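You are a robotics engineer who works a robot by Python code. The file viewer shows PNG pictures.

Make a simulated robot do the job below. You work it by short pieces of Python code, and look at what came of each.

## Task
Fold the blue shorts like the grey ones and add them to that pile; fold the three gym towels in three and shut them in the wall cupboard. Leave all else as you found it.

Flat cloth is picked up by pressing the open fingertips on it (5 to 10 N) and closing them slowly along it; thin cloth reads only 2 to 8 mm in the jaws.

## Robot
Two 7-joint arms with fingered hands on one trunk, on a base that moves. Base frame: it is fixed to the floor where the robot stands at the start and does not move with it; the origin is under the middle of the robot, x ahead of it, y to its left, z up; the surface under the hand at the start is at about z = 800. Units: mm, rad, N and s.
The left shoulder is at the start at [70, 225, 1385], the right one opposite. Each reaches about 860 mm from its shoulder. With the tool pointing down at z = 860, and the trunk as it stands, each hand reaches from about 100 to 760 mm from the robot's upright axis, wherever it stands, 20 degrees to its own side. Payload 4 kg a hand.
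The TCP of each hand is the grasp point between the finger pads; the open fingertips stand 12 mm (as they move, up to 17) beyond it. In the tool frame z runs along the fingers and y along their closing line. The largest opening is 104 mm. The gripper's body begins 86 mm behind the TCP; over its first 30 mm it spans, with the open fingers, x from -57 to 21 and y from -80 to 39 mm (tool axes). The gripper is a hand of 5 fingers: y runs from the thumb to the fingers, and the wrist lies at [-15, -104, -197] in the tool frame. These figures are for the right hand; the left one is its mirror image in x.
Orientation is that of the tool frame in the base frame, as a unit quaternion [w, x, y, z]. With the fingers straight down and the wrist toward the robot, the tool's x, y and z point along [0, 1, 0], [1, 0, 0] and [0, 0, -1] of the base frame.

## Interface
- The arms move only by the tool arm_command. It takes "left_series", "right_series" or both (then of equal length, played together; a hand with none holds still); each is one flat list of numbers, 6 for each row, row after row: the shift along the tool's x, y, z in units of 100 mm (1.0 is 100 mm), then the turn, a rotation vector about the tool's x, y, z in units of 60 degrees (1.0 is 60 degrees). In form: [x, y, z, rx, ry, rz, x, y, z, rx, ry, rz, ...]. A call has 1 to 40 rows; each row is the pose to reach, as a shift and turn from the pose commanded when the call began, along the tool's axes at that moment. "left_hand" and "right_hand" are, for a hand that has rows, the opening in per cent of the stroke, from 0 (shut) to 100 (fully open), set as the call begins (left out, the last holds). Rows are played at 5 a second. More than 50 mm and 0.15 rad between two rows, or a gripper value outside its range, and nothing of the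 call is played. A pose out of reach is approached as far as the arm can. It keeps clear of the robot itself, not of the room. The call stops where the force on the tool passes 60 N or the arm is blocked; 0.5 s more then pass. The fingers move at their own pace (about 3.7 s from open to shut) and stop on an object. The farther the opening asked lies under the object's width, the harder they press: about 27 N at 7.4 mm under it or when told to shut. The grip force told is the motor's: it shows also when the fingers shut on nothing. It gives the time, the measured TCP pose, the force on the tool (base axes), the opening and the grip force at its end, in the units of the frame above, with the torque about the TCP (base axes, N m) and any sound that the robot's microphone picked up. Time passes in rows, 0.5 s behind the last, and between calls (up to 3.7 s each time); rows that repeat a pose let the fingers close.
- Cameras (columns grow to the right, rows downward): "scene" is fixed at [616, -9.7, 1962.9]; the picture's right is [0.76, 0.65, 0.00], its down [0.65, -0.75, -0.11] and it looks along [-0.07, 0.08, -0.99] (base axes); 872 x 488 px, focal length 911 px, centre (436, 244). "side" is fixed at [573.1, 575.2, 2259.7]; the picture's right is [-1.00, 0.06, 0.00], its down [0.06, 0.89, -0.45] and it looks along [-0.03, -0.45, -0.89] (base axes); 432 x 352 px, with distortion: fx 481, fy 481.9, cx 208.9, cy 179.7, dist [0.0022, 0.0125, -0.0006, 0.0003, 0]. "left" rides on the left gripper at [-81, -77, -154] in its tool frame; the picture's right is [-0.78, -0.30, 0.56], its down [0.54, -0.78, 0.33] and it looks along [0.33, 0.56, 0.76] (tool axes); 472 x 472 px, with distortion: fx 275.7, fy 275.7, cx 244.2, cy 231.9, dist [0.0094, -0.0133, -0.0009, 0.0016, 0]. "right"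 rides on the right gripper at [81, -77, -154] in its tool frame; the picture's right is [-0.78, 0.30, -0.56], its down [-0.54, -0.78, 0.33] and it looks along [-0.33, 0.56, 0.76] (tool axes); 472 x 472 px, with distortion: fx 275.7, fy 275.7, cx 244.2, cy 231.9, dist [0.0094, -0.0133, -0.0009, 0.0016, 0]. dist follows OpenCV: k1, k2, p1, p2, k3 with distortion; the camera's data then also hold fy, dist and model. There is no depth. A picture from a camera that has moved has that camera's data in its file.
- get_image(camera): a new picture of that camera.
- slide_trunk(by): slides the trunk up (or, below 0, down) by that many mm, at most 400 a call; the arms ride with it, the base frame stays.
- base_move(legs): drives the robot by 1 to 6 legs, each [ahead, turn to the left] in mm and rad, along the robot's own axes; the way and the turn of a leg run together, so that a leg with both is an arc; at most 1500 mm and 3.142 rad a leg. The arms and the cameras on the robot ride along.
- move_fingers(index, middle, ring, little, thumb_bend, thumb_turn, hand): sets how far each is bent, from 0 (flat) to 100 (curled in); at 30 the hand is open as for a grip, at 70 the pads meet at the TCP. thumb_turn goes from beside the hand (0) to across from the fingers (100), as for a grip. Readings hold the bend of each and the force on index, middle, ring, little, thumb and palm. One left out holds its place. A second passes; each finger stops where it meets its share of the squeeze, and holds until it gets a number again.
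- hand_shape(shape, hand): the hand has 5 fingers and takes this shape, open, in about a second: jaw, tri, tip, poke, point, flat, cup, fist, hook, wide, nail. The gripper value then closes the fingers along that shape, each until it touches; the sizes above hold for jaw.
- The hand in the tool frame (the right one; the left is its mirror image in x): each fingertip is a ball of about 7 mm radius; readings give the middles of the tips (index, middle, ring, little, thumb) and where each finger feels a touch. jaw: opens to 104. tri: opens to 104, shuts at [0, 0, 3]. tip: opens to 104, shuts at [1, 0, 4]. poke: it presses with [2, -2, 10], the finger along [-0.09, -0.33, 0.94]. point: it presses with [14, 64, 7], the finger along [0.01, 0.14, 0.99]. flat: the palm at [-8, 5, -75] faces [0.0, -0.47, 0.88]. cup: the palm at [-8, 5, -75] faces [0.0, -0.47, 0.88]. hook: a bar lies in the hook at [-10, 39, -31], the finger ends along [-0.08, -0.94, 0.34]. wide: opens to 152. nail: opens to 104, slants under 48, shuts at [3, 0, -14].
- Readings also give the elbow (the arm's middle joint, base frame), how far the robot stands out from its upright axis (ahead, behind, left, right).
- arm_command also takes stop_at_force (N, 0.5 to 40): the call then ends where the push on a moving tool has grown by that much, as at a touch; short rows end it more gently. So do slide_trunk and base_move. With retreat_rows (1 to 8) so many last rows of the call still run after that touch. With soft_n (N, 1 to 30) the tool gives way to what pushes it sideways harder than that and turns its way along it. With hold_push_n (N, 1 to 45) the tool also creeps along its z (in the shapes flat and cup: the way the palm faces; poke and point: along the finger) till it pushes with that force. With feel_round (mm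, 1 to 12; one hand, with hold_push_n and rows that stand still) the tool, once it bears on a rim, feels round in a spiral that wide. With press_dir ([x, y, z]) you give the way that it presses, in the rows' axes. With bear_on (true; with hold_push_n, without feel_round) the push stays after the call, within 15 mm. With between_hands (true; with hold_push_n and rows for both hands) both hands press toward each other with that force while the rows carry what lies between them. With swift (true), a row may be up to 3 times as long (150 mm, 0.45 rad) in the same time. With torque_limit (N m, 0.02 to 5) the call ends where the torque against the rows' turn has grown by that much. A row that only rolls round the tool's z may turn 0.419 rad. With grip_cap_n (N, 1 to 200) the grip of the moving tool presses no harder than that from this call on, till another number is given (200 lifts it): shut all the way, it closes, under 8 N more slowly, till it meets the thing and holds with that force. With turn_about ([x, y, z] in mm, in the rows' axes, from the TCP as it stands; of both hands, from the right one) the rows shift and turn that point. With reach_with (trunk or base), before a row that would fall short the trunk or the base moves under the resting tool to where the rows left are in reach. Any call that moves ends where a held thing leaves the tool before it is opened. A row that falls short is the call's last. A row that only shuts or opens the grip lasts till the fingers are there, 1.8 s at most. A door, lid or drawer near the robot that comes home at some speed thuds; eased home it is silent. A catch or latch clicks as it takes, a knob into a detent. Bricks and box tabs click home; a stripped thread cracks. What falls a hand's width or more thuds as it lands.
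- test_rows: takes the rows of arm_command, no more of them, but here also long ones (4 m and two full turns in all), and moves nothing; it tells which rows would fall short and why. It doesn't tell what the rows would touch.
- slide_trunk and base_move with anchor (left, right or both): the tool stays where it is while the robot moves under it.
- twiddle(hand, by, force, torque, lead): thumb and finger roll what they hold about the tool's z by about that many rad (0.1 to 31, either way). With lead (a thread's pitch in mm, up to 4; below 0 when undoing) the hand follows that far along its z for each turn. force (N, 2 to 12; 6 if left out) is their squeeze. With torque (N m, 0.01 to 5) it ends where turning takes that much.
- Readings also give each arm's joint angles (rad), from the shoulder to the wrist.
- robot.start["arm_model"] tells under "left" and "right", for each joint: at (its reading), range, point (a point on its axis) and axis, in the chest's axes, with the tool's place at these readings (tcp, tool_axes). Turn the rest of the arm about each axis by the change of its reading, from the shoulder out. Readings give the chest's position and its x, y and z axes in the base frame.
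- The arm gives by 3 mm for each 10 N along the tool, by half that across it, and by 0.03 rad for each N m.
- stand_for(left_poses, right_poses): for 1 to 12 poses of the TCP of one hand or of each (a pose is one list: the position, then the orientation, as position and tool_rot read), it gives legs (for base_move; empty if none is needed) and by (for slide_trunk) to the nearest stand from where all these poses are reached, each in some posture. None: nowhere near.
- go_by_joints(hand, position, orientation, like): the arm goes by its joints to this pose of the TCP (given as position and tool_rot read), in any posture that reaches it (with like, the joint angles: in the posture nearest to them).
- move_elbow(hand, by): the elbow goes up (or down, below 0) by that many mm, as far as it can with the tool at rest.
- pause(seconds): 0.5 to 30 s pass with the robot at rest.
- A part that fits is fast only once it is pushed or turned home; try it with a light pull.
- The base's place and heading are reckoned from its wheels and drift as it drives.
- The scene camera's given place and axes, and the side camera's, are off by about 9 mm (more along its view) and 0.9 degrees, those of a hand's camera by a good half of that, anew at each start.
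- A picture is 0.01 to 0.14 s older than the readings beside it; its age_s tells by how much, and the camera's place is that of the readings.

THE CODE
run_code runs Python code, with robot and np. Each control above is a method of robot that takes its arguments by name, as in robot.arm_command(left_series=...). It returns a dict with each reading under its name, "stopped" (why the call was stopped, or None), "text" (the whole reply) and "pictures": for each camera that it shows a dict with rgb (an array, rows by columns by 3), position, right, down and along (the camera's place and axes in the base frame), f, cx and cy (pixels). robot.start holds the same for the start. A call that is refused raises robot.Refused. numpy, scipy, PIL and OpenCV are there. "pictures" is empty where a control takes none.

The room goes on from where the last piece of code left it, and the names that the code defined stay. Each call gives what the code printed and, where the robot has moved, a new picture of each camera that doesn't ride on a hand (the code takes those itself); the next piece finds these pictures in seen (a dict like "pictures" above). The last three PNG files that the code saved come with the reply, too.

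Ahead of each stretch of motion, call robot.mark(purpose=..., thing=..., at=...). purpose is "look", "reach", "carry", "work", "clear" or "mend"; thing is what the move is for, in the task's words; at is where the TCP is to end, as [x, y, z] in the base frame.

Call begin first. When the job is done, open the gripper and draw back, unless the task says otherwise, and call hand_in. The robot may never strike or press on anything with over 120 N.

Request:
begin()

```text
The code runs in /workdir/runs/start0.
time: 0.0
left_position: [516.8, 252.6, 1017.4]
left_tool_rot: [-0.001, 0.707, 0.708, -0.001]
left_contact_force: [0.0, 0.0, 0.0]
left_torque: [0.0, 0.0, 0.0]
left_opening: 103.7
left_gripper_force: 0.1
left_shape: jaw
left_bend: [30.0, 30.0, 30.0, 30.0, 30.0, 97.0]
left_finger forces: [0.0, 0.0, 0.0, 0.0, 0.1, 0.0]
left_fingertips: [[-5.2, 58.1, 3.3], [11.0, 59.1, 3.3], [27.8, 60.7, 0.0], [43.0, 57.1, -18.7], [0.2, -59.7, 2.8]]
left_joint angles: [0.194, 0.501, -0.243, 1.981, 0.326, -1.401, 0.401]
left_elbow: [145.0, 379.0, 1103.0]
right_position: [472.0, -191.2, 1011.1]
right_tool_rot: [0.0, 0.707, 0.707, 0.0]
right_contact_force: [0.0, 0.0, 0.0]
right_torque: [0.0, 0.0, 0.0]
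right_opening: 103.7
right_gripper_force: 0.1
right_shape: jaw
right_bend: [30.0, 30.0, 30.0, 30.0, 30.0, 97.0]
right_finger forces: [0.0, 0.0, 0.0, 0.1, 0.1, 0.0]
right_fingertips: [[6.7, 57.9, 2.8], [-10.7, 58.8, 3.6], [-27.7, 59.5, 0.7], [-42.1, 57.4, -19.7], [-0.1, -59.4, 1.9]]
right_joint angles: [0.065, 0.269, -0.239, 2.128, 0.086, -1.497, 0.342]
right_elbow: [110.0, -308.0, 1067.0]
trunk travel left (down, up): [-880.0, 60.0]
robot x, y, heading: [-0.6, -1.5, -0.001]
stands out: [590.0, 270.0, 450.0, 370.0]
chest position: [0.2, 0.1, 1384.9]
chest axes: [[1.0, 0.0, -0.0001], [0.0, 1.0, 0.0], [0.0001, 0.0, 1.0]]
at 0 s; pictures: scene, side
```

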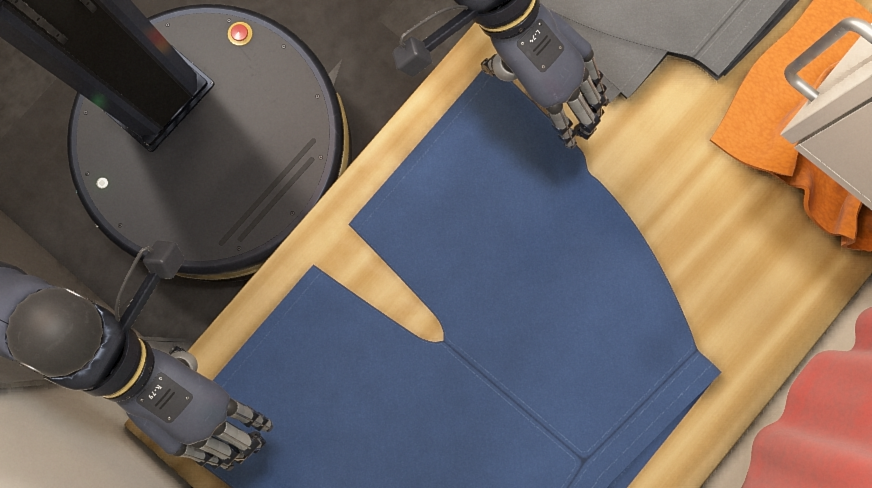

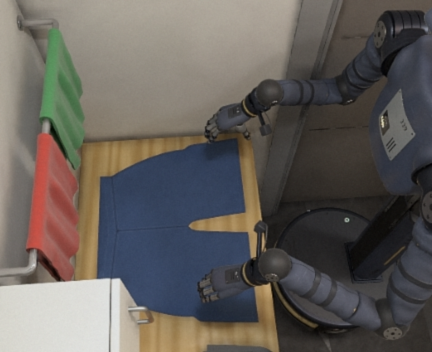

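```python
import numpy as np, cv2, json
from PIL import Image
print(robot.start.keys())
print(robot.start['arm_model'])
P={}
for c in ['scene','side','left','right']:
    r=robot.get_image(camera=c)
    P[c]=r['pictures'][c]
    print(c,{k:v for k,v in P[c].items() if k!='rgb'})
def save(p,name,s=2):
    im=Image.fromarray(p['rgb'] if isinstance(p,dict) else p)
    im=im.resize((int(im.width*s),int(im.height*s)),Image.LANCZOS); im.save(name)
save(P['side'],'side.png',3);save(P['left'],'left.png');save(P['right'],'right.png')
```

```text
dict_keys(['stopped', 'text', 'time', 'left_position', 'left_tool_rot', 'left_contact_force', 'left_torque', 'left_opening', 'left_gripper_force', 'left_shape', 'left_bend', 'left_finger forces', 'left_fingertips', 'left_joint angles', 'left_elbow', 'right_position', 'right_tool_rot', 'right_contact_force', 'right_torque', 'right_opening', 'right_gripper_force', 'right_shape', 'right_bend', 'right_finger forces', 'right_fingertips', 'right_joint angles', 'right_elbow', 'trunk travel left (down, up)', 'robot x, y, heading', 'stands out', 'chest position', 'chest axes', 'pictures', 'arm_model'])
{'left': {'at': [0.19408, 0.50161, -0.2419, 1.9813, 0.32568, -1.4022, 0.40143], 'range': [[-1.15192, 2.96706], [-0.40143, 2.56563], [-2.56563, 2.56563], [0.03491, 2.51327], [-2.86234, 2.86234], [-2.00713, 2.00713], [-3.00197, 3.00197]], 'point': [[69.8, 154.9, 0.1], [69.8, 224.9, 0.1], [86.6, 272.5, -85.1], [145.1, 379.4, -282.3], [238.0, 348.4, -256.7], [412.2, 267.4, -170.0], [445.3, 267.4, -213.9]], 'axis': [[0.0, -1.0, 0.0], [0.9812, 0.0, 0.1929], [-0.1692, -0.4808, 0.8604], [-0.1449, -0.8513, -0.5042], [-0.8264, 0.3844, -0.4114], [-0.3114, -0.9208, -0.2349], [-0.6011, -0.0006, 0.7991]], 'slides': [False, False, False, False, False, False, False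], 'tcp': [516.5, 252.5, -367.3], 'tool_axes': [[-0.0009, 1.0, 0.0], [1.0, 0.0009, -0.0008], [-0.0008, 0.0, -1.0]]}, 'right': {'at': [0.06388, 0.26826, -0.23963, 2.12703, 0.08552, -1.49749, 0.34139], 'range': [[-1.15192, 2.96706], [-0.40143, 2.56563], [-2.56563, 2.56563], [0.03491, 2.51327], [-2.86234, 2.86234], [-2.00713, 2.00713], [-3.00197, 3.00197]], 'point': [[69.8, -155.1, 0.1], [69.8, -225.1, 0.1], [75.9, -251.3, -95.2], [109.6, -307.9, -317.5], [199.7, -276.8, -283.5], [367.2, -206.4, -176.5], [400.3, -206.3, -220.4]], 'axis': [[0.0, -1.0, 0.0], [-0.998, 0.0, -0.064], [0.0617, -0.2649, -0.9623], [0.2203, -0.9367, 0.272], [0.7942, 0.3342, 0.5076], [0.2679, -0.9422, 0.2012], [0.6022, 0.0007, -0.7984]], 'slides': [False, False, False, False, False, False, False], 'tcp': [471.7, -191.2, -373.7], 'tool_axes': [[-0.0007, 1.0, 0.0004], [1.0, 0.0007, 0.0005], [0.0005, 0.0004, -1.0]]}}
scene {'position': array([ 616. ,   -9.7, 1962.9]), 'right': array([0.758 , 0.6523, 0.    ]), 'down': array([ 0.6484, -0.7534, -0.1096]), 'along': array([-0.0715,  0.083 , -0.994 ]), 'f': 910.6, 'cx': 436.0, 'cy': 244.0, 'age_s': 0.082}
side {'position': array([ 573.1,  575.2, 2259.7]), 'right': array([-0.9979,  0.0646,  0.    ]), 'down': array([ 0.0577,  0.8919, -0.4486]), 'along': array([-0.029 , -0.4476, -0.8938]), 'f': 481.0, 'cx': 208.9, 'cy': 179.7, 'fy': 481.9, 'dist': array([ 0.0022,  0.0125, -0.0006,  0.0003,  0.    ]), 'model': 'radial', 'age_s': 0.087}
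left {'position': array([ 439.8,  171.4, 1172.5]), 'right': array([-0.2964, -0.7763, -0.5564]), 'down': array([-0.7785,  0.5338, -0.3302]), 'along': array([ 0.5533,  0.3353, -0.7625]), 'f': 275.7, 'cx': 244.2, 'cy': 231.9, 'fy': 275.7, 'dist': array([ 0.0094, -0.0133, -0.0009,  0.0016,  0.    ]), 'model': 'radial', 'age_s': 0.032}
right {'position': array([ 394.7, -109.4, 1165.5]), 'right': array([ 0.2977, -0.7761,  0.556 ]), 'down': array([-0.7766, -0.5356, -0.3319]), 'along': array([ 0.5554, -0.333 , -0.7621]), 'f': 275.7, 'cx': 244.2, 'cy': 231.9, 'fy': 275.7, 'dist': array([ 0.0094, -0.0133, -0.0009,  0.0016,  0.    ]), 'model': 'radial', 'age_s': 0.026}
at 0 s; pictures: side.png, left.png, right.png
```

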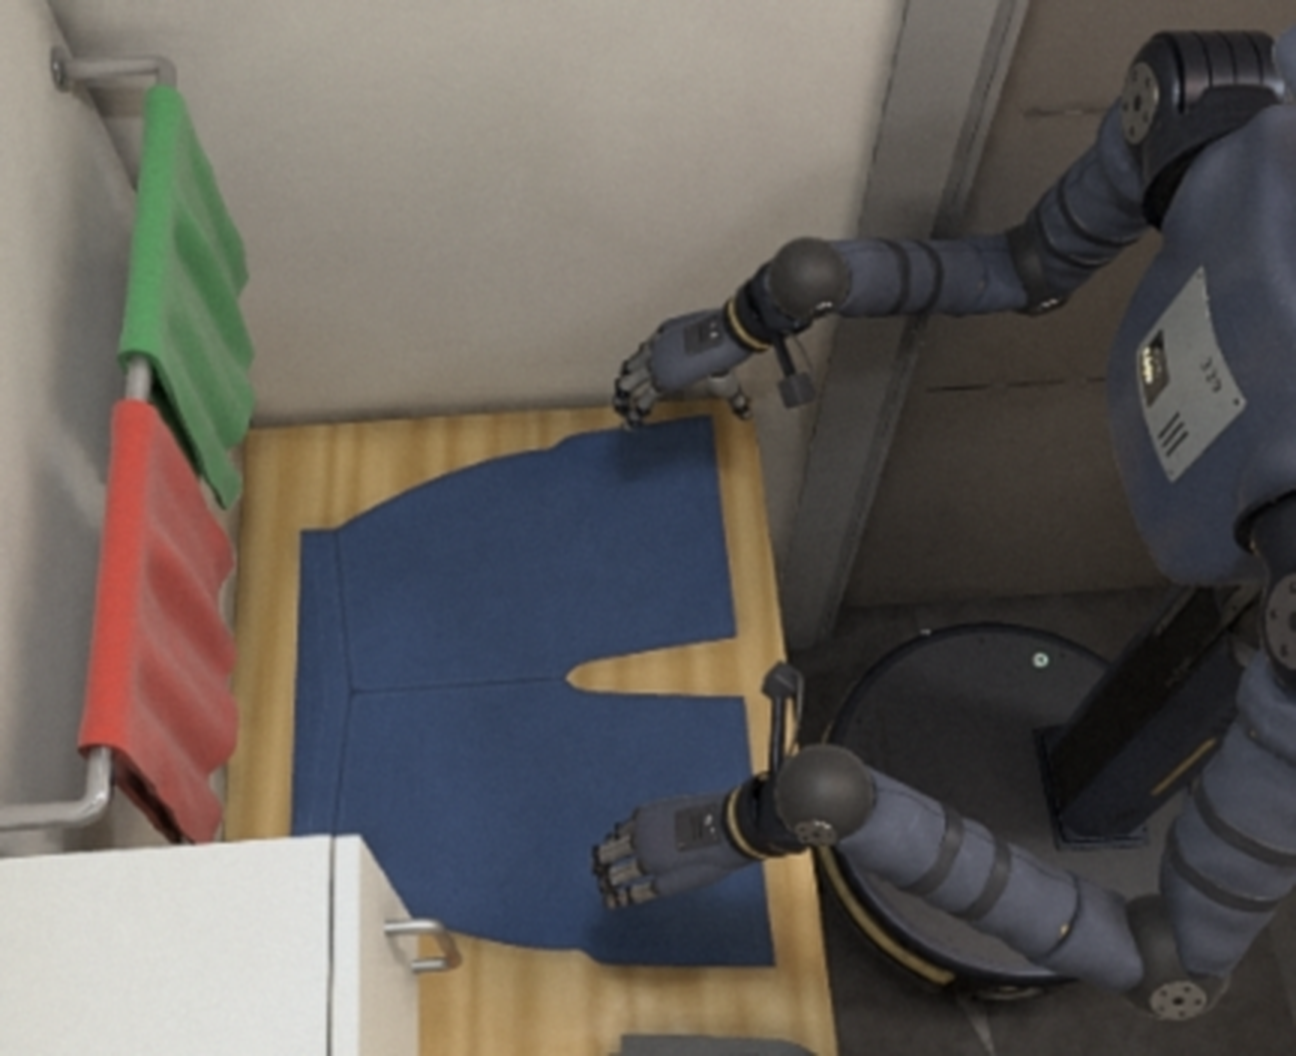

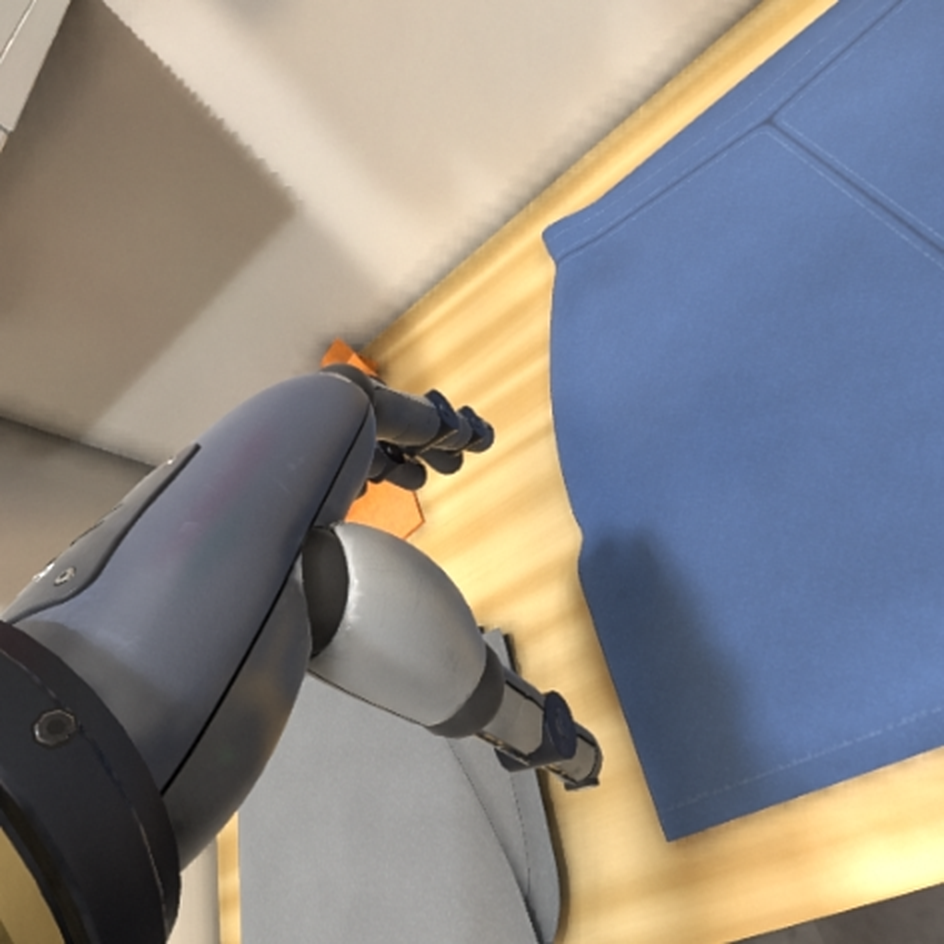

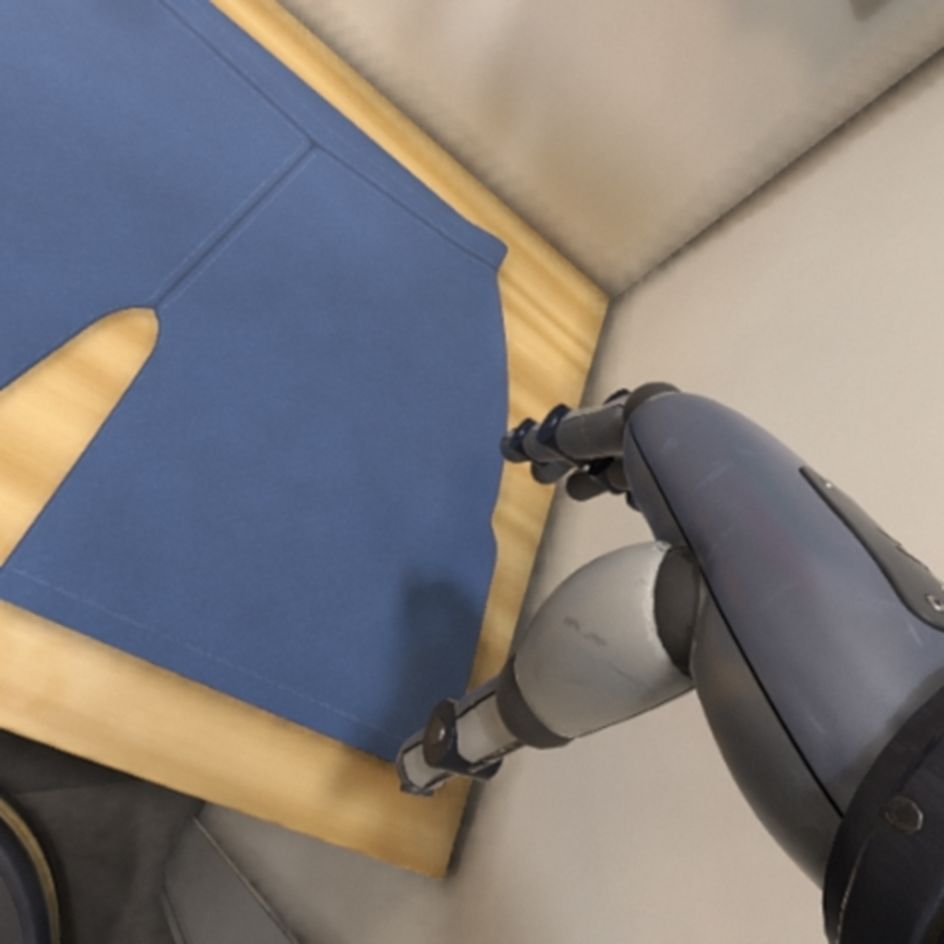

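```python
def proj(p,X):
    X=np.asarray(X,float); d=X-p['position']
    x=d@p['right'];y=d@p['down'];z=d@p['along']
    a=x/z;b=y/z
    if 'dist' in p:
        k1,k2,p1,p2,k3=p['dist'];r2=a*a+b*b;g=1+k1*r2+k2*r2*r2+k3*r2**3
        a,b=a*g+2*p1*a*b+p2*(r2+2*a*a), b*g+p1*(r2+2*b*b)+2*p2*a*b
    u=p['f']*a+p['cx'];v=p.get('fy',p['f'])*b+p['cy']
    return np.stack([np.where(z>0,u,-1e4),np.where(z>0,v,-1e4)],-1)
def ray(p,u,v):
    K=np.array([[p['f'],0,p['cx']],[0,p.get('fy',p['f']),p['cy']],[0,0,1]])
    a,b=cv2.undistortPoints(np.array([[[u,v]]],float),K,np.array(p.get('dist',np.zeros(5))))[0,0]
    d=a*p['right']+b*p['down']+p['along'];return d/np.linalg.norm(d)
def hit(p,u,v,z=800,ax=2):
    d=ray(p,u,v);t=(z-p['position'][ax])/d[ax];return (p['position']+t*d).round(1)
def tri(*obs):
    A=np.zeros((3,3));b=np.zeros(3);L=[]
    for p,u,v in obs:
        d=ray(p,u,v);M=np.eye(3)-np.outer(d,d);A+=M;b+=M@p['position'];L.append((M,p['position']))
    X=np.linalg.solve(A,b);return X.round(1),[round(float(np.linalg.norm(M@(X-o))),1) for M,o in L]
def top(p,name=None,z=800,xr=(250,950),yr=(-400,900),s=1.0,grid=True):
    # picture: up = +x, left = +y
    xs=np.arange(xr[1],xr[0],-1/s);ys=np.arange(yr[1],yr[0],-1/s)
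    Y,X=np.meshgrid(ys,xs);G=np.stack([X,Y,np.full_like(X,z)],-1)
    uv=proj(p,G).astype(np.float32)
    im=cv2.remap(p['rgb'],uv[...,0],uv[...,1],cv2.INTER_CUBIC)
    if grid:
        ov=im.copy()
        for x in range(int(np.ceil(xr[0]/100))*100,xr[1],100):
            r=int((xr[1]-x)*s);cv2.line(ov,(0,r),(im.shape[1],r),(255,255,255),1);cv2.putText(im,str(x),(2,r-2),0,0.45,(255,255,0),1);cv2.putText(ov,str(x),(2,r-2),0,0.45,(255,255,0),1)
        for y in range(int(np.ceil(yr[0]/100))*100,yr[1],100):
            c=int((yr[1]-y)*s);cv2.line(ov,(c,0),(c,im.shape[0]),(255,255,255),1);cv2.putText(im,str(y),(c+2,12),0,0.45,(255,255,0),1);cv2.putText(ov,str(y),(c+2,12),0,0.45,(255,255,0),1)
        im=cv2.addWeighted(im,.7,ov,.3,0)
    if name: Image.fromarray(im).save(name)
    return im
top(P['scene'],'a.png');top(P['side'],'b.png');top(P['left'],'c.png')
```

```text
at 0 s; pictures: a.png, b.png, c.png
```

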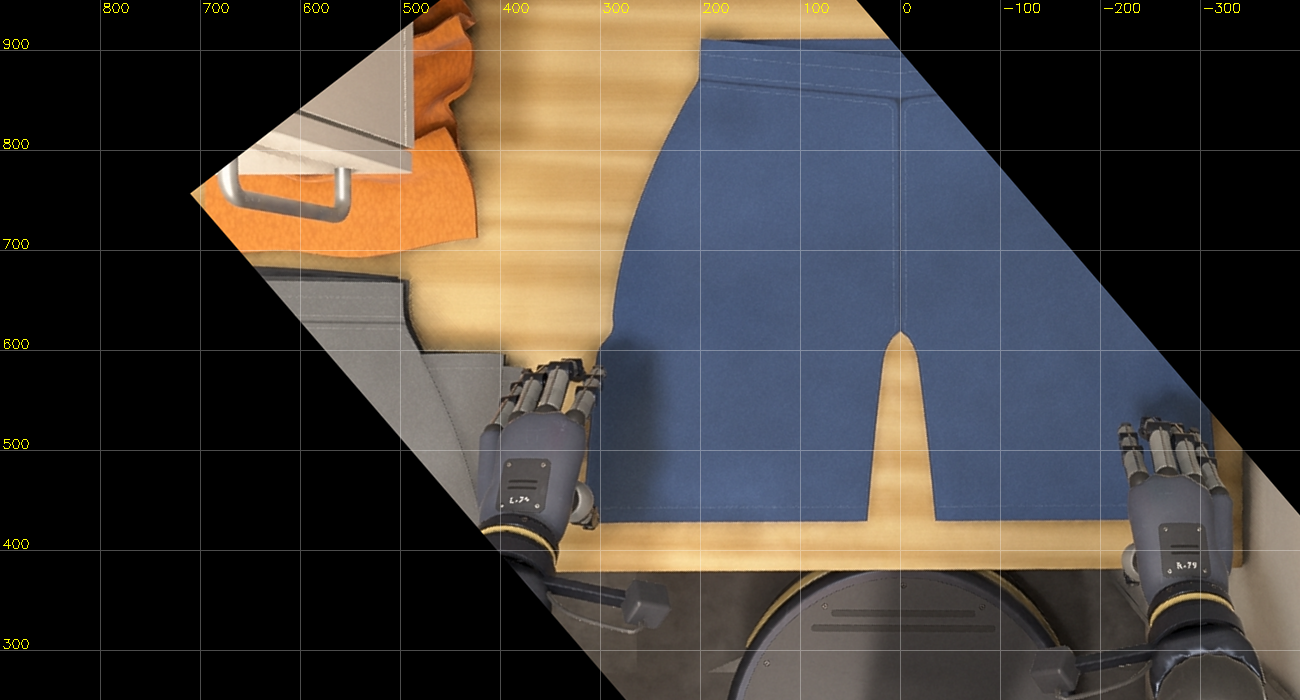

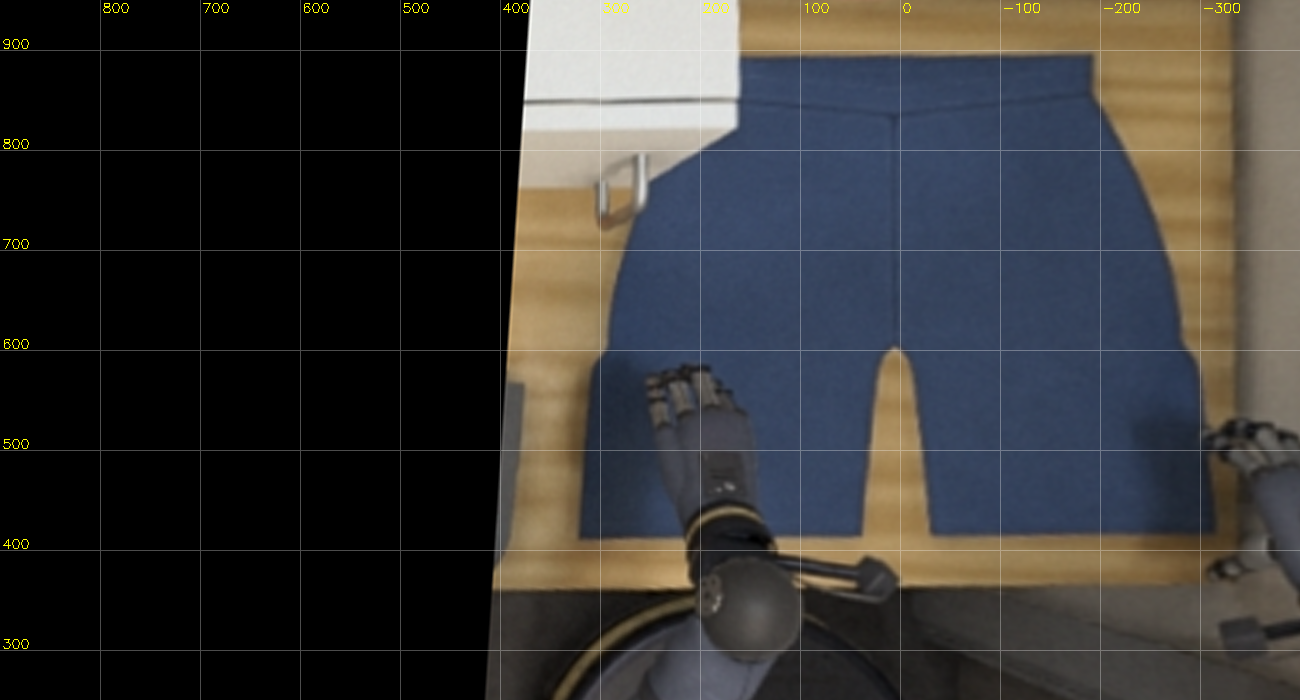

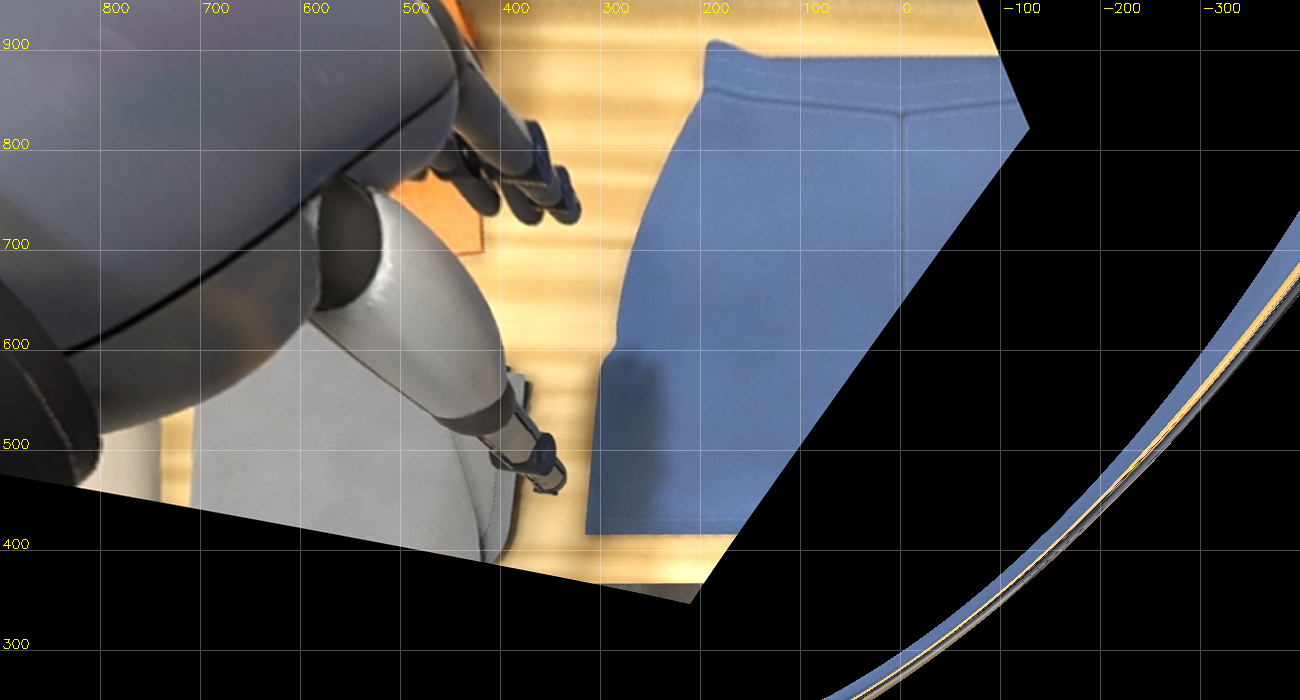

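```python
save(P['scene']['rgb'][0:280,520:872],'a.png',4)
save(P['left']['rgb'][290:472,90:330],'b.png',5)
top(P['right'],'c.png',xr=(250,1050),yr=(-450,400))
```

```text
at 0 s; pictures: a.png, b.png, c.png
```

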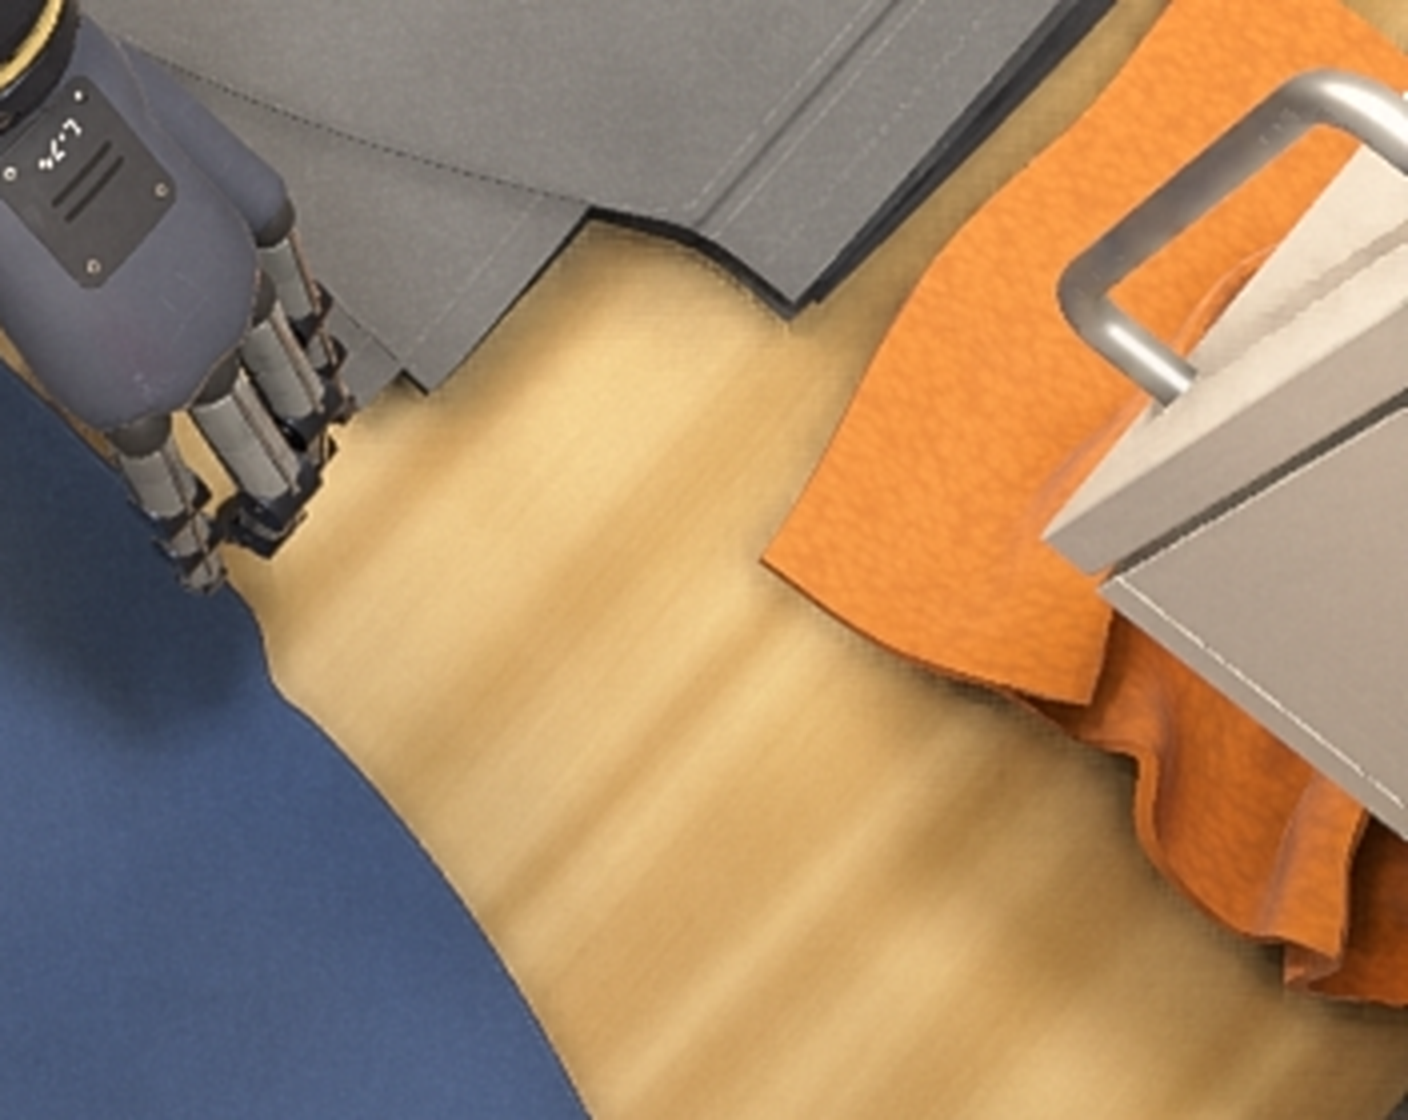

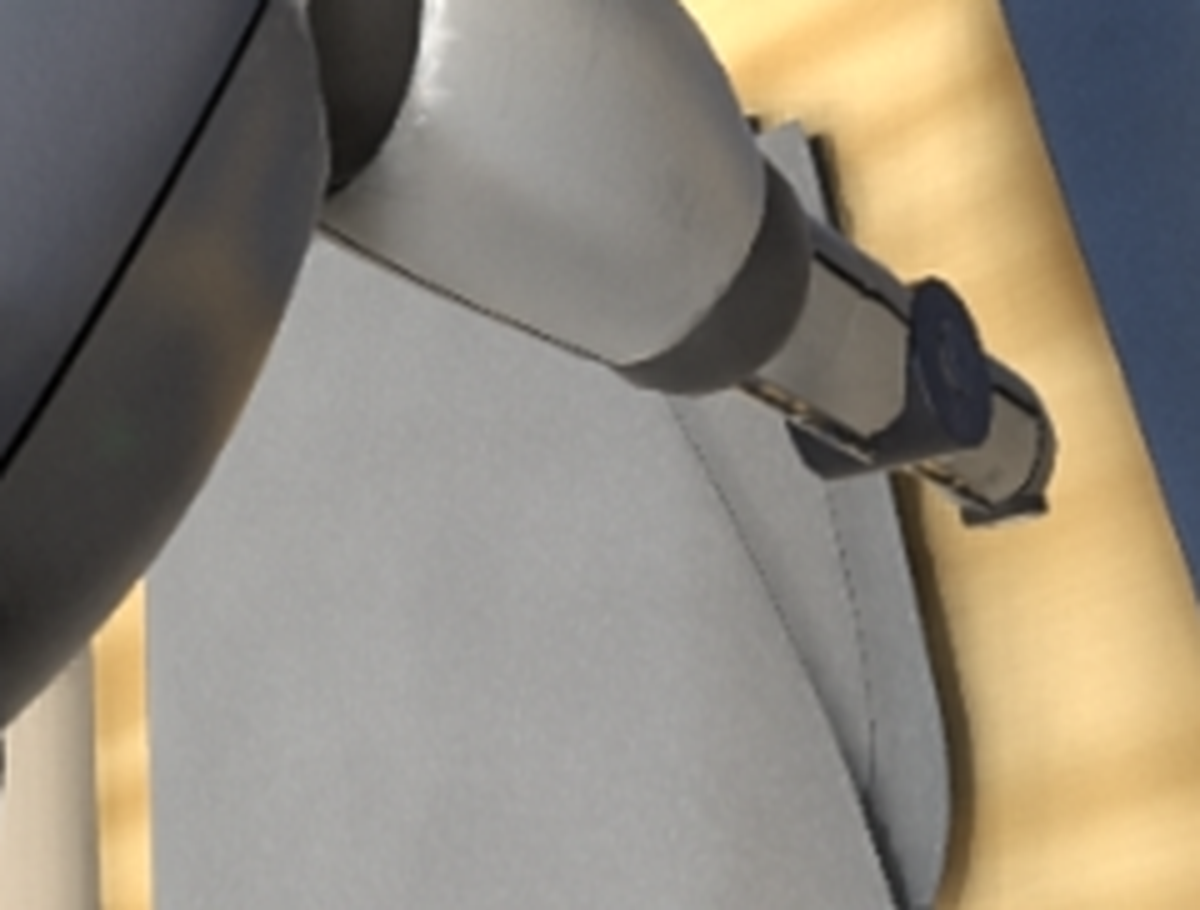

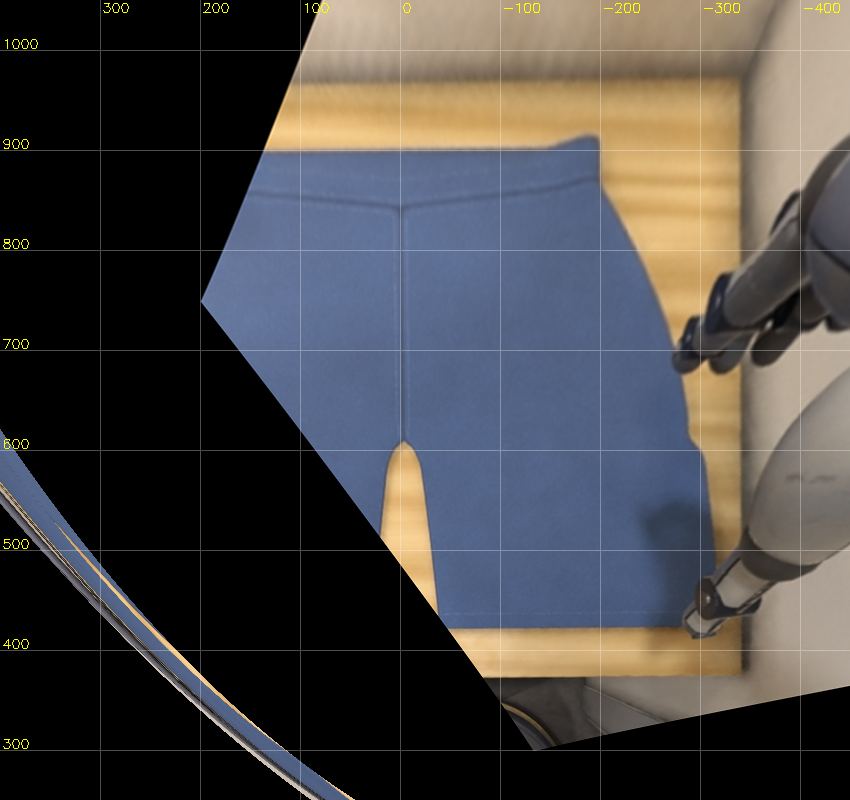

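```python
S,D,L,R=P['scene'],P['side'],P['left'],P['right']
print('door low corner',tri((S,780.75,134.5),(D,418/3,918/3)))
print('handle low',tri((S,520+1075/4,290/4),(D,450/3,962/3)))
print('handle up',tri((S,520+1325/4,90/4),(D,440/3,928/3)))
print('left cam cupboard corner',hit(L,6/2,135/2,z=720,ax=0),hit(L,6/2,135/2,z=340,ax=1))
print('wall corner L', hit(L,0,415/2,z=975,ax=0),hit(L,155/2,465/2,z=975,ax=0))
print('door top corner',hit(D,360/3,838/3,z=340,ax=1),hit(D,360/3,838/3,z=715,ax=0))
print('rail mount',hit(D,60/3,68/3,z=975,ax=0))
for z in (1200,1300,1400,1500): print(z,hit(D,165/3,68/3,z=z),hit(D,100/3,815/3,z=z),hit(D,135/3,380/3,z=z))
save(D['rgb'][0:352,0:180],'a.png',4)
save(S['rgb'][250:488,650:872],'b.png',4)
```

```text
door low corner (array([ 721.4,  333. , 1163.1]), [6.7, 6.7])
handle low (array([ 692.2,  371.4, 1185.8]), [3.7, 3.7])
handle up (array([ 688.3,  372.2, 1306.9]), [6.6, 6.6])
left cam cupboard corner [ 720.   324.6 1156.7] [ 748.2  340.  1155.1]
wall corner L [ 975.   763.2 1028.7] [975.  762.1 860.2]
door top corner [ 716.2  340.  1416.1] [ 715.   342.  1423.5]
rail mount [ 975.  -317.2 1384.9]
1200 [ 957.4 -499.5 1200. ] [ 947.7  249.6 1200. ] [ 955.3 -137.1 1200. ]
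1300 [ 921.1 -398.1 1300. ] [ 912.3  280.3 1300. ] [ 919.2  -69.9 1300. ]
1400 [ 884.9 -296.7 1400. ] [ 877.   311.1 1400. ] [ 883.2   -2.7 1400. ]
1500 [ 848.6 -195.2 1500. ] [ 841.6  341.8 1500. ] [ 847.1   64.5 1500. ]
at 0 s; pictures: a.png, b.png
```

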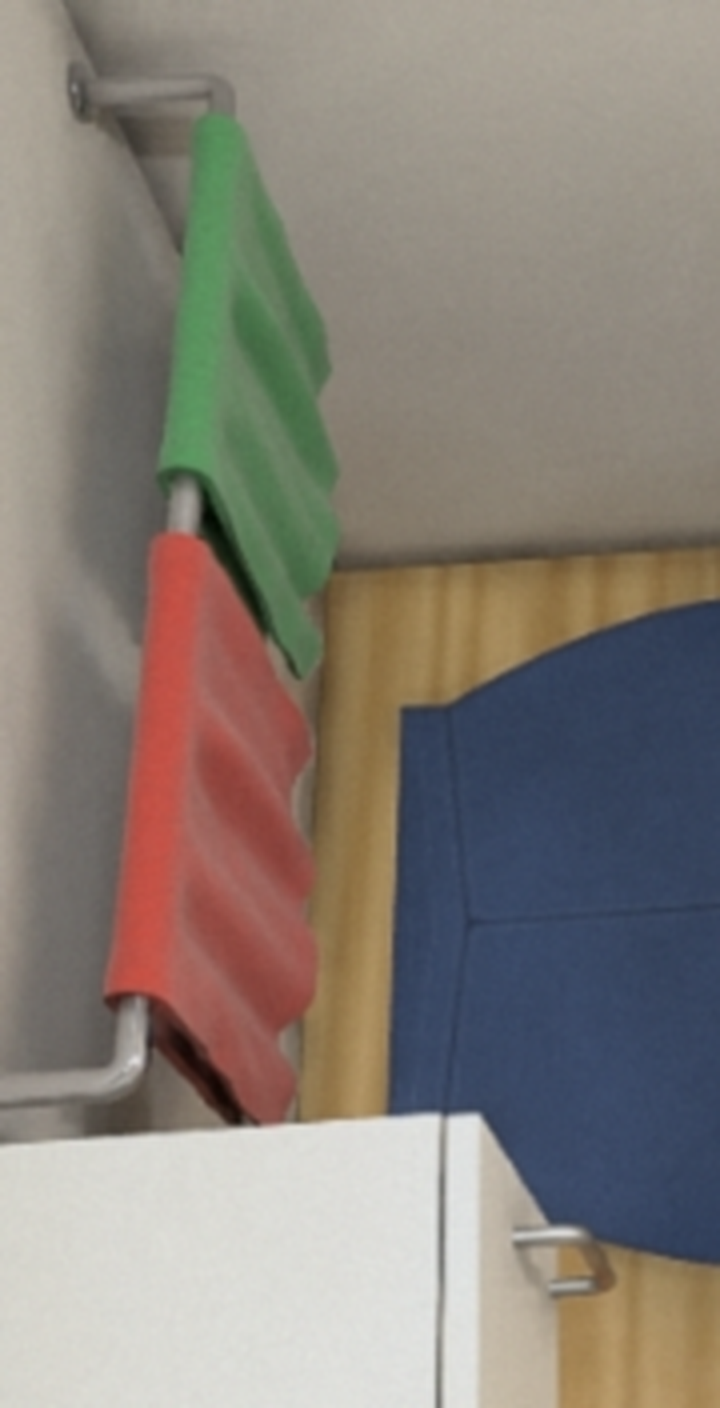

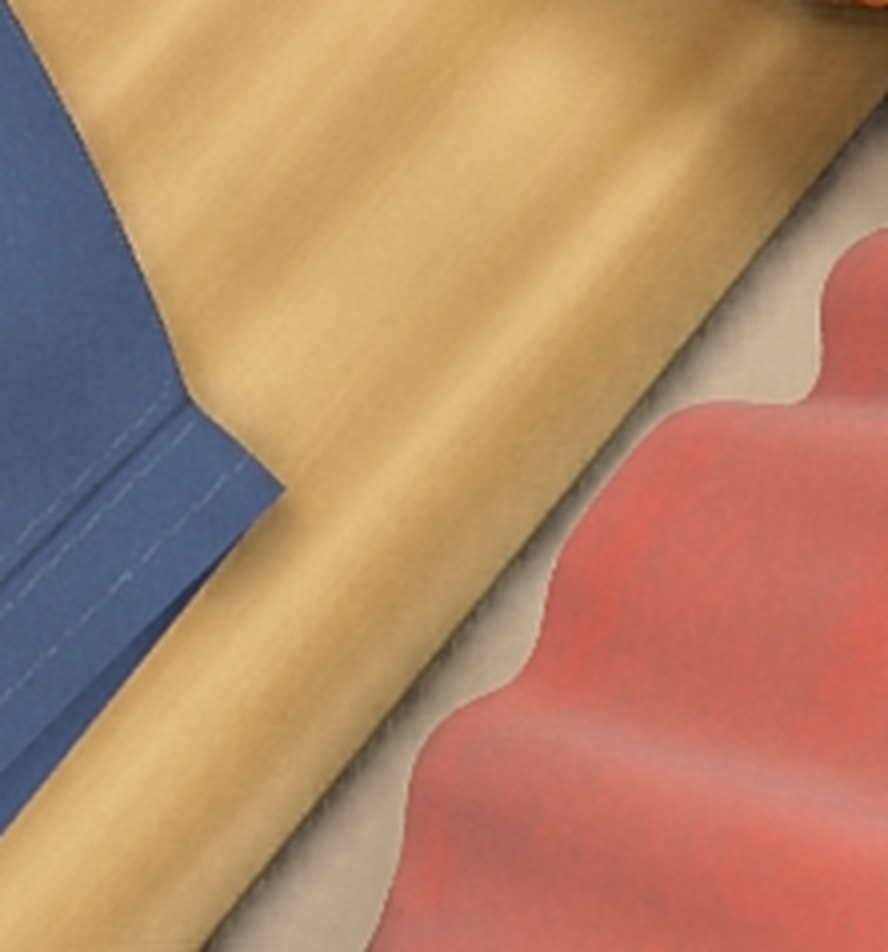

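```python
top(S,'a.png',z=0,xr=(-700,700),yr=(-900,900),s=0.6);top(D,'b.png',z=0,xr=(-700,700),yr=(-900,900),s=0.6)
print(hit(D,845/3,607/3,0),hit(D,1100/3,592/3,0),hit(D,830/3,645/3,0),hit(D,790/3,650/3,0))
print(hit(R,195/2,815/2,0),hit(R,165/2,890/2,0),hit(R,300/2,940/2,0),hit(R,200/2,803/2,0))
save(S['rgb'][0:488,0:400],'c.png',2.5)
```

```text
[ 135.3 -402.7    0. ] [-305.7 -402.3    0. ] [ 169.9 -334.8    0. ] [ 238.4 -330.1    0. ]
[ 302.8 -348.1    0. ] [ 199.8 -360.5    0. ] [ 186.7 -607.4    0. ] [ 320.4 -346.3    0. ]
at 0 s; pictures: a.png, b.png, c.png
```

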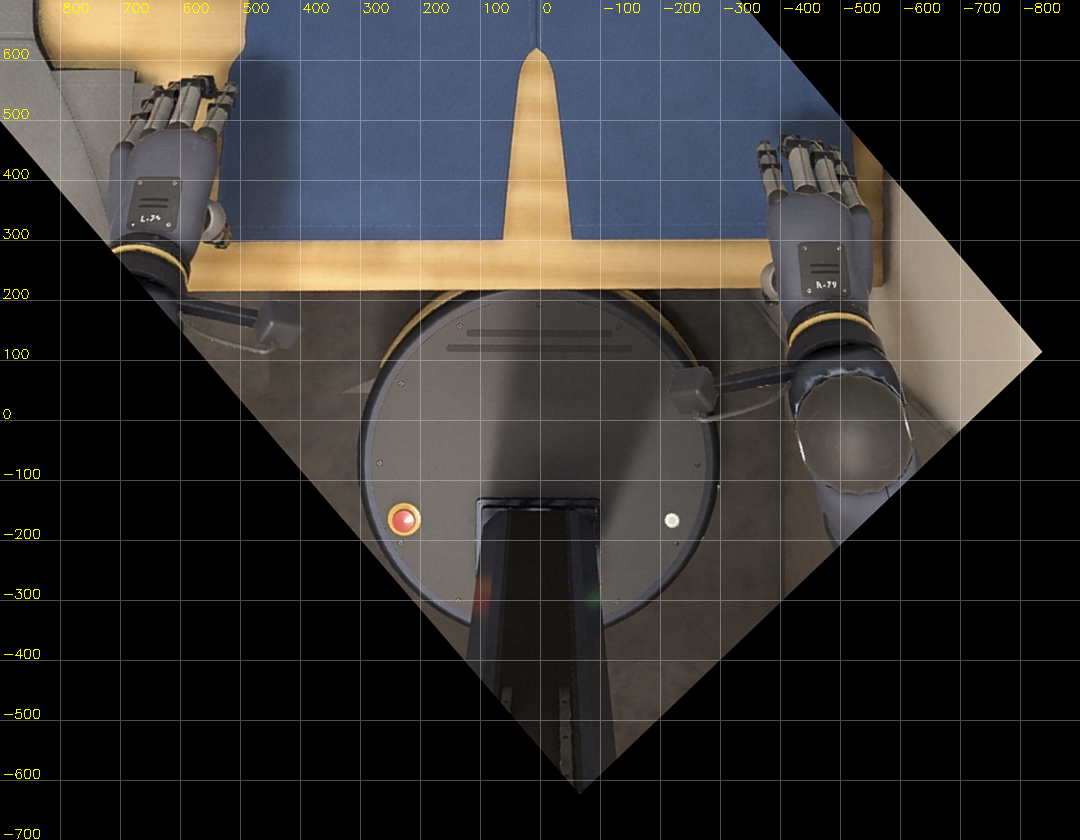

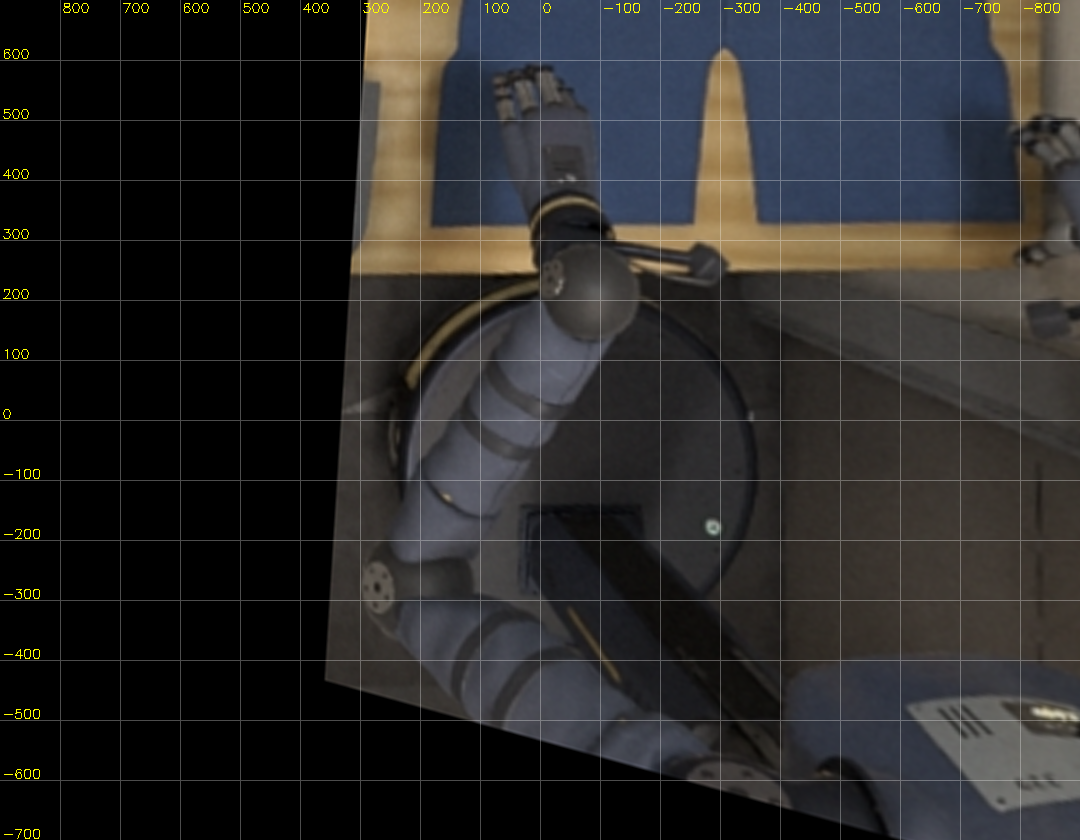

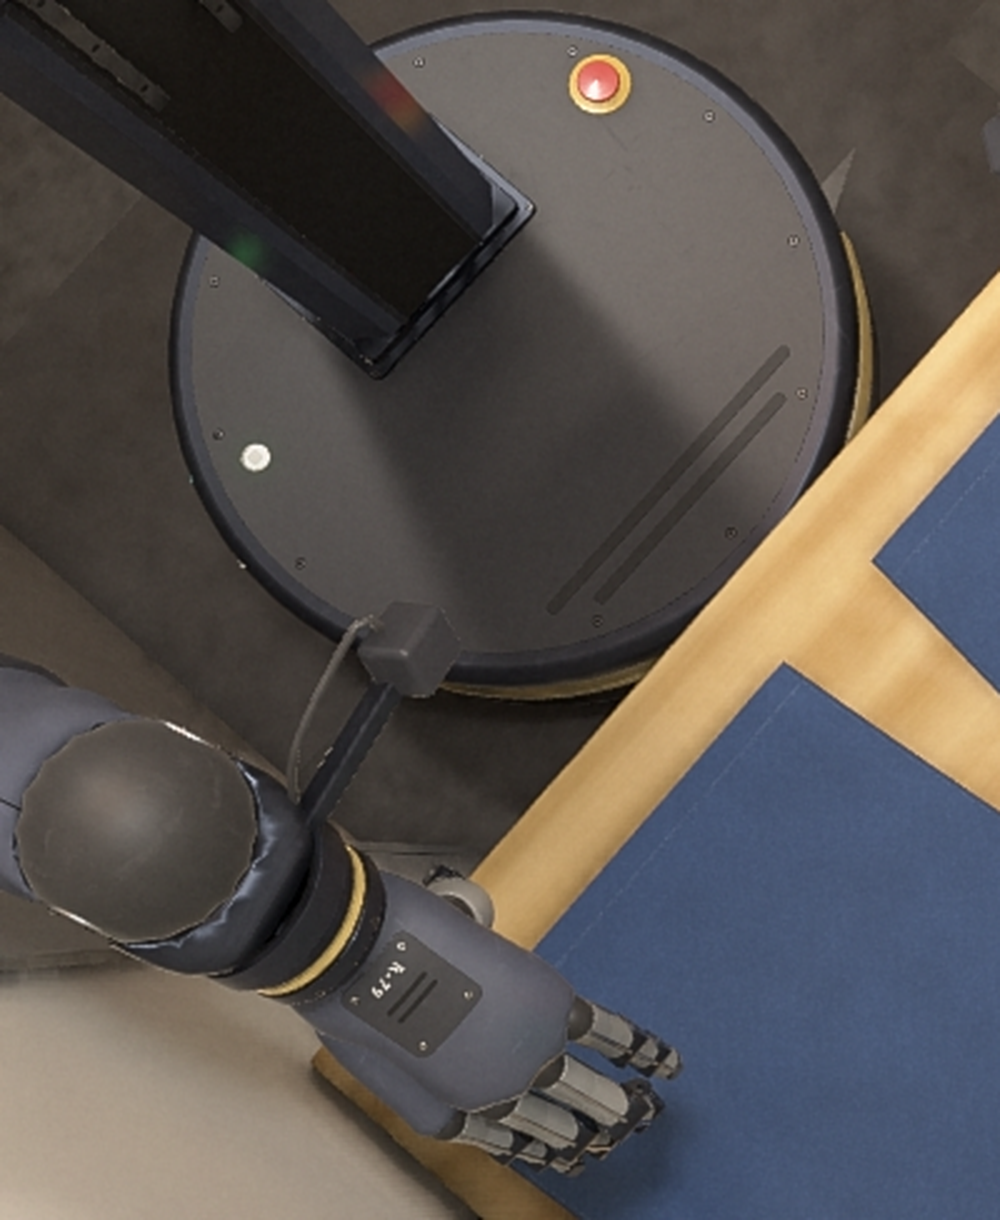

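```python
from scipy.spatial.transform import Rotation as Rot, Slerp
from scipy.interpolate import PchipInterpolator
from scipy.optimize import least_squares
def q2R(q): return Rot.from_quat([q[1],q[2],q[3],q[0]])
def R2q(R_): q=R_.as_quat(); return [float(q[3]),float(q[0]),float(q[1]),float(q[2])]
DOWN=Rot.from_matrix(np.array([[0,1,0],[1,0,0],[0,0,-1.]]).T)
def ori(yaw=0,pitch=0,roll=0):
    # pitch>0: fingers swing forward; roll>0: fingertips swing to the left; then yaw about the vertical
    return Rot.from_euler('z',yaw,degrees=True)*Rot.from_euler('x',roll,degrees=True)*Rot.from_euler('y',-pitch,degrees=True)*DOWN
r=robot.get_image(camera='side'); print(r.keys()); print(r['text'])
ST=dict(robot.start)
AM=robot.start['arm_model']
def fk(h,q):
    m=AM[h];Rm=np.eye(3);t=np.zeros(3);pts=[]
    for i in range(7):
        p=np.array(m['point'][i]);a=np.array(m['axis'][i]);a=a/np.linalg.norm(a)
        pts.append(Rm@p+t)
        Ri=cv2.Rodrigues(a*(q[i]-m['at'][i]))[0]
        t=t+Rm@(p-Ri@p);Rm=Rm@Ri
    return Rm@np.array(m['tcp'])+t, Rm@np.array(m['tool_axes']).T, np.array(pts)
print(fk('left',ST['left_joint angles']))
t=robot.test_rows(left_series=[0,-1.4,-0.6,0,0,-0.75]);print(t)
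```

```text
dict_keys(['stopped', 'text', 'taken', 'pictures'])
taken
(array([ 516.48514538,  251.77902845, -367.57532593]), array([[ 7.69577502e-04,  1.00000020e+00, -6.82773496e-04],
       [ 9.99999828e-01, -7.70088843e-04, -7.47889872e-04],
       [-7.49135335e-04, -6.82197820e-04, -9.99999807e-01]]), array([[ 6.98000000e+01,  1.54900000e+02,  1.00000000e-01],
       [ 6.98000000e+01,  2.24900000e+02,  1.00000000e-01],
       [ 8.65987797e+01,  2.72447018e+02, -8.51298190e+01],
       [ 1.45092435e+02,  3.79203415e+02, -2.82409478e+02],
       [ 2.37986185e+02,  3.48128028e+02, -2.56878292e+02],
       [ 4.12187028e+02,  2.67000927e+02, -1.70298909e+02],
       [ 4.45292139e+02,  2.66912802e+02, -2.14194966e+02]]))
{'stopped': None, 'text': 'every row is in reach\nleft fingertips at the last pose, as now bent (base frame): [[422.0, 289.0, 1075.0], [411.0, 302.0, 1074.0], [399.0, 315.0, 1078.0], [387.0, 323.0, 1097.0], [335.0, 211.0, 1076.0]]', 'every row is in reach': '', 'left fingertips at the last pose, as now bent (base frame)': [[422.0, 289.0, 1075.0], [411.0, 302.0, 1074.0], [399.0, 315.0, 1078.0], [387.0, 323.0, 1097.0], [335.0, 211.0, 1076.0]], 'pictures': {}}
at 0 s; pictures: scene, side
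```

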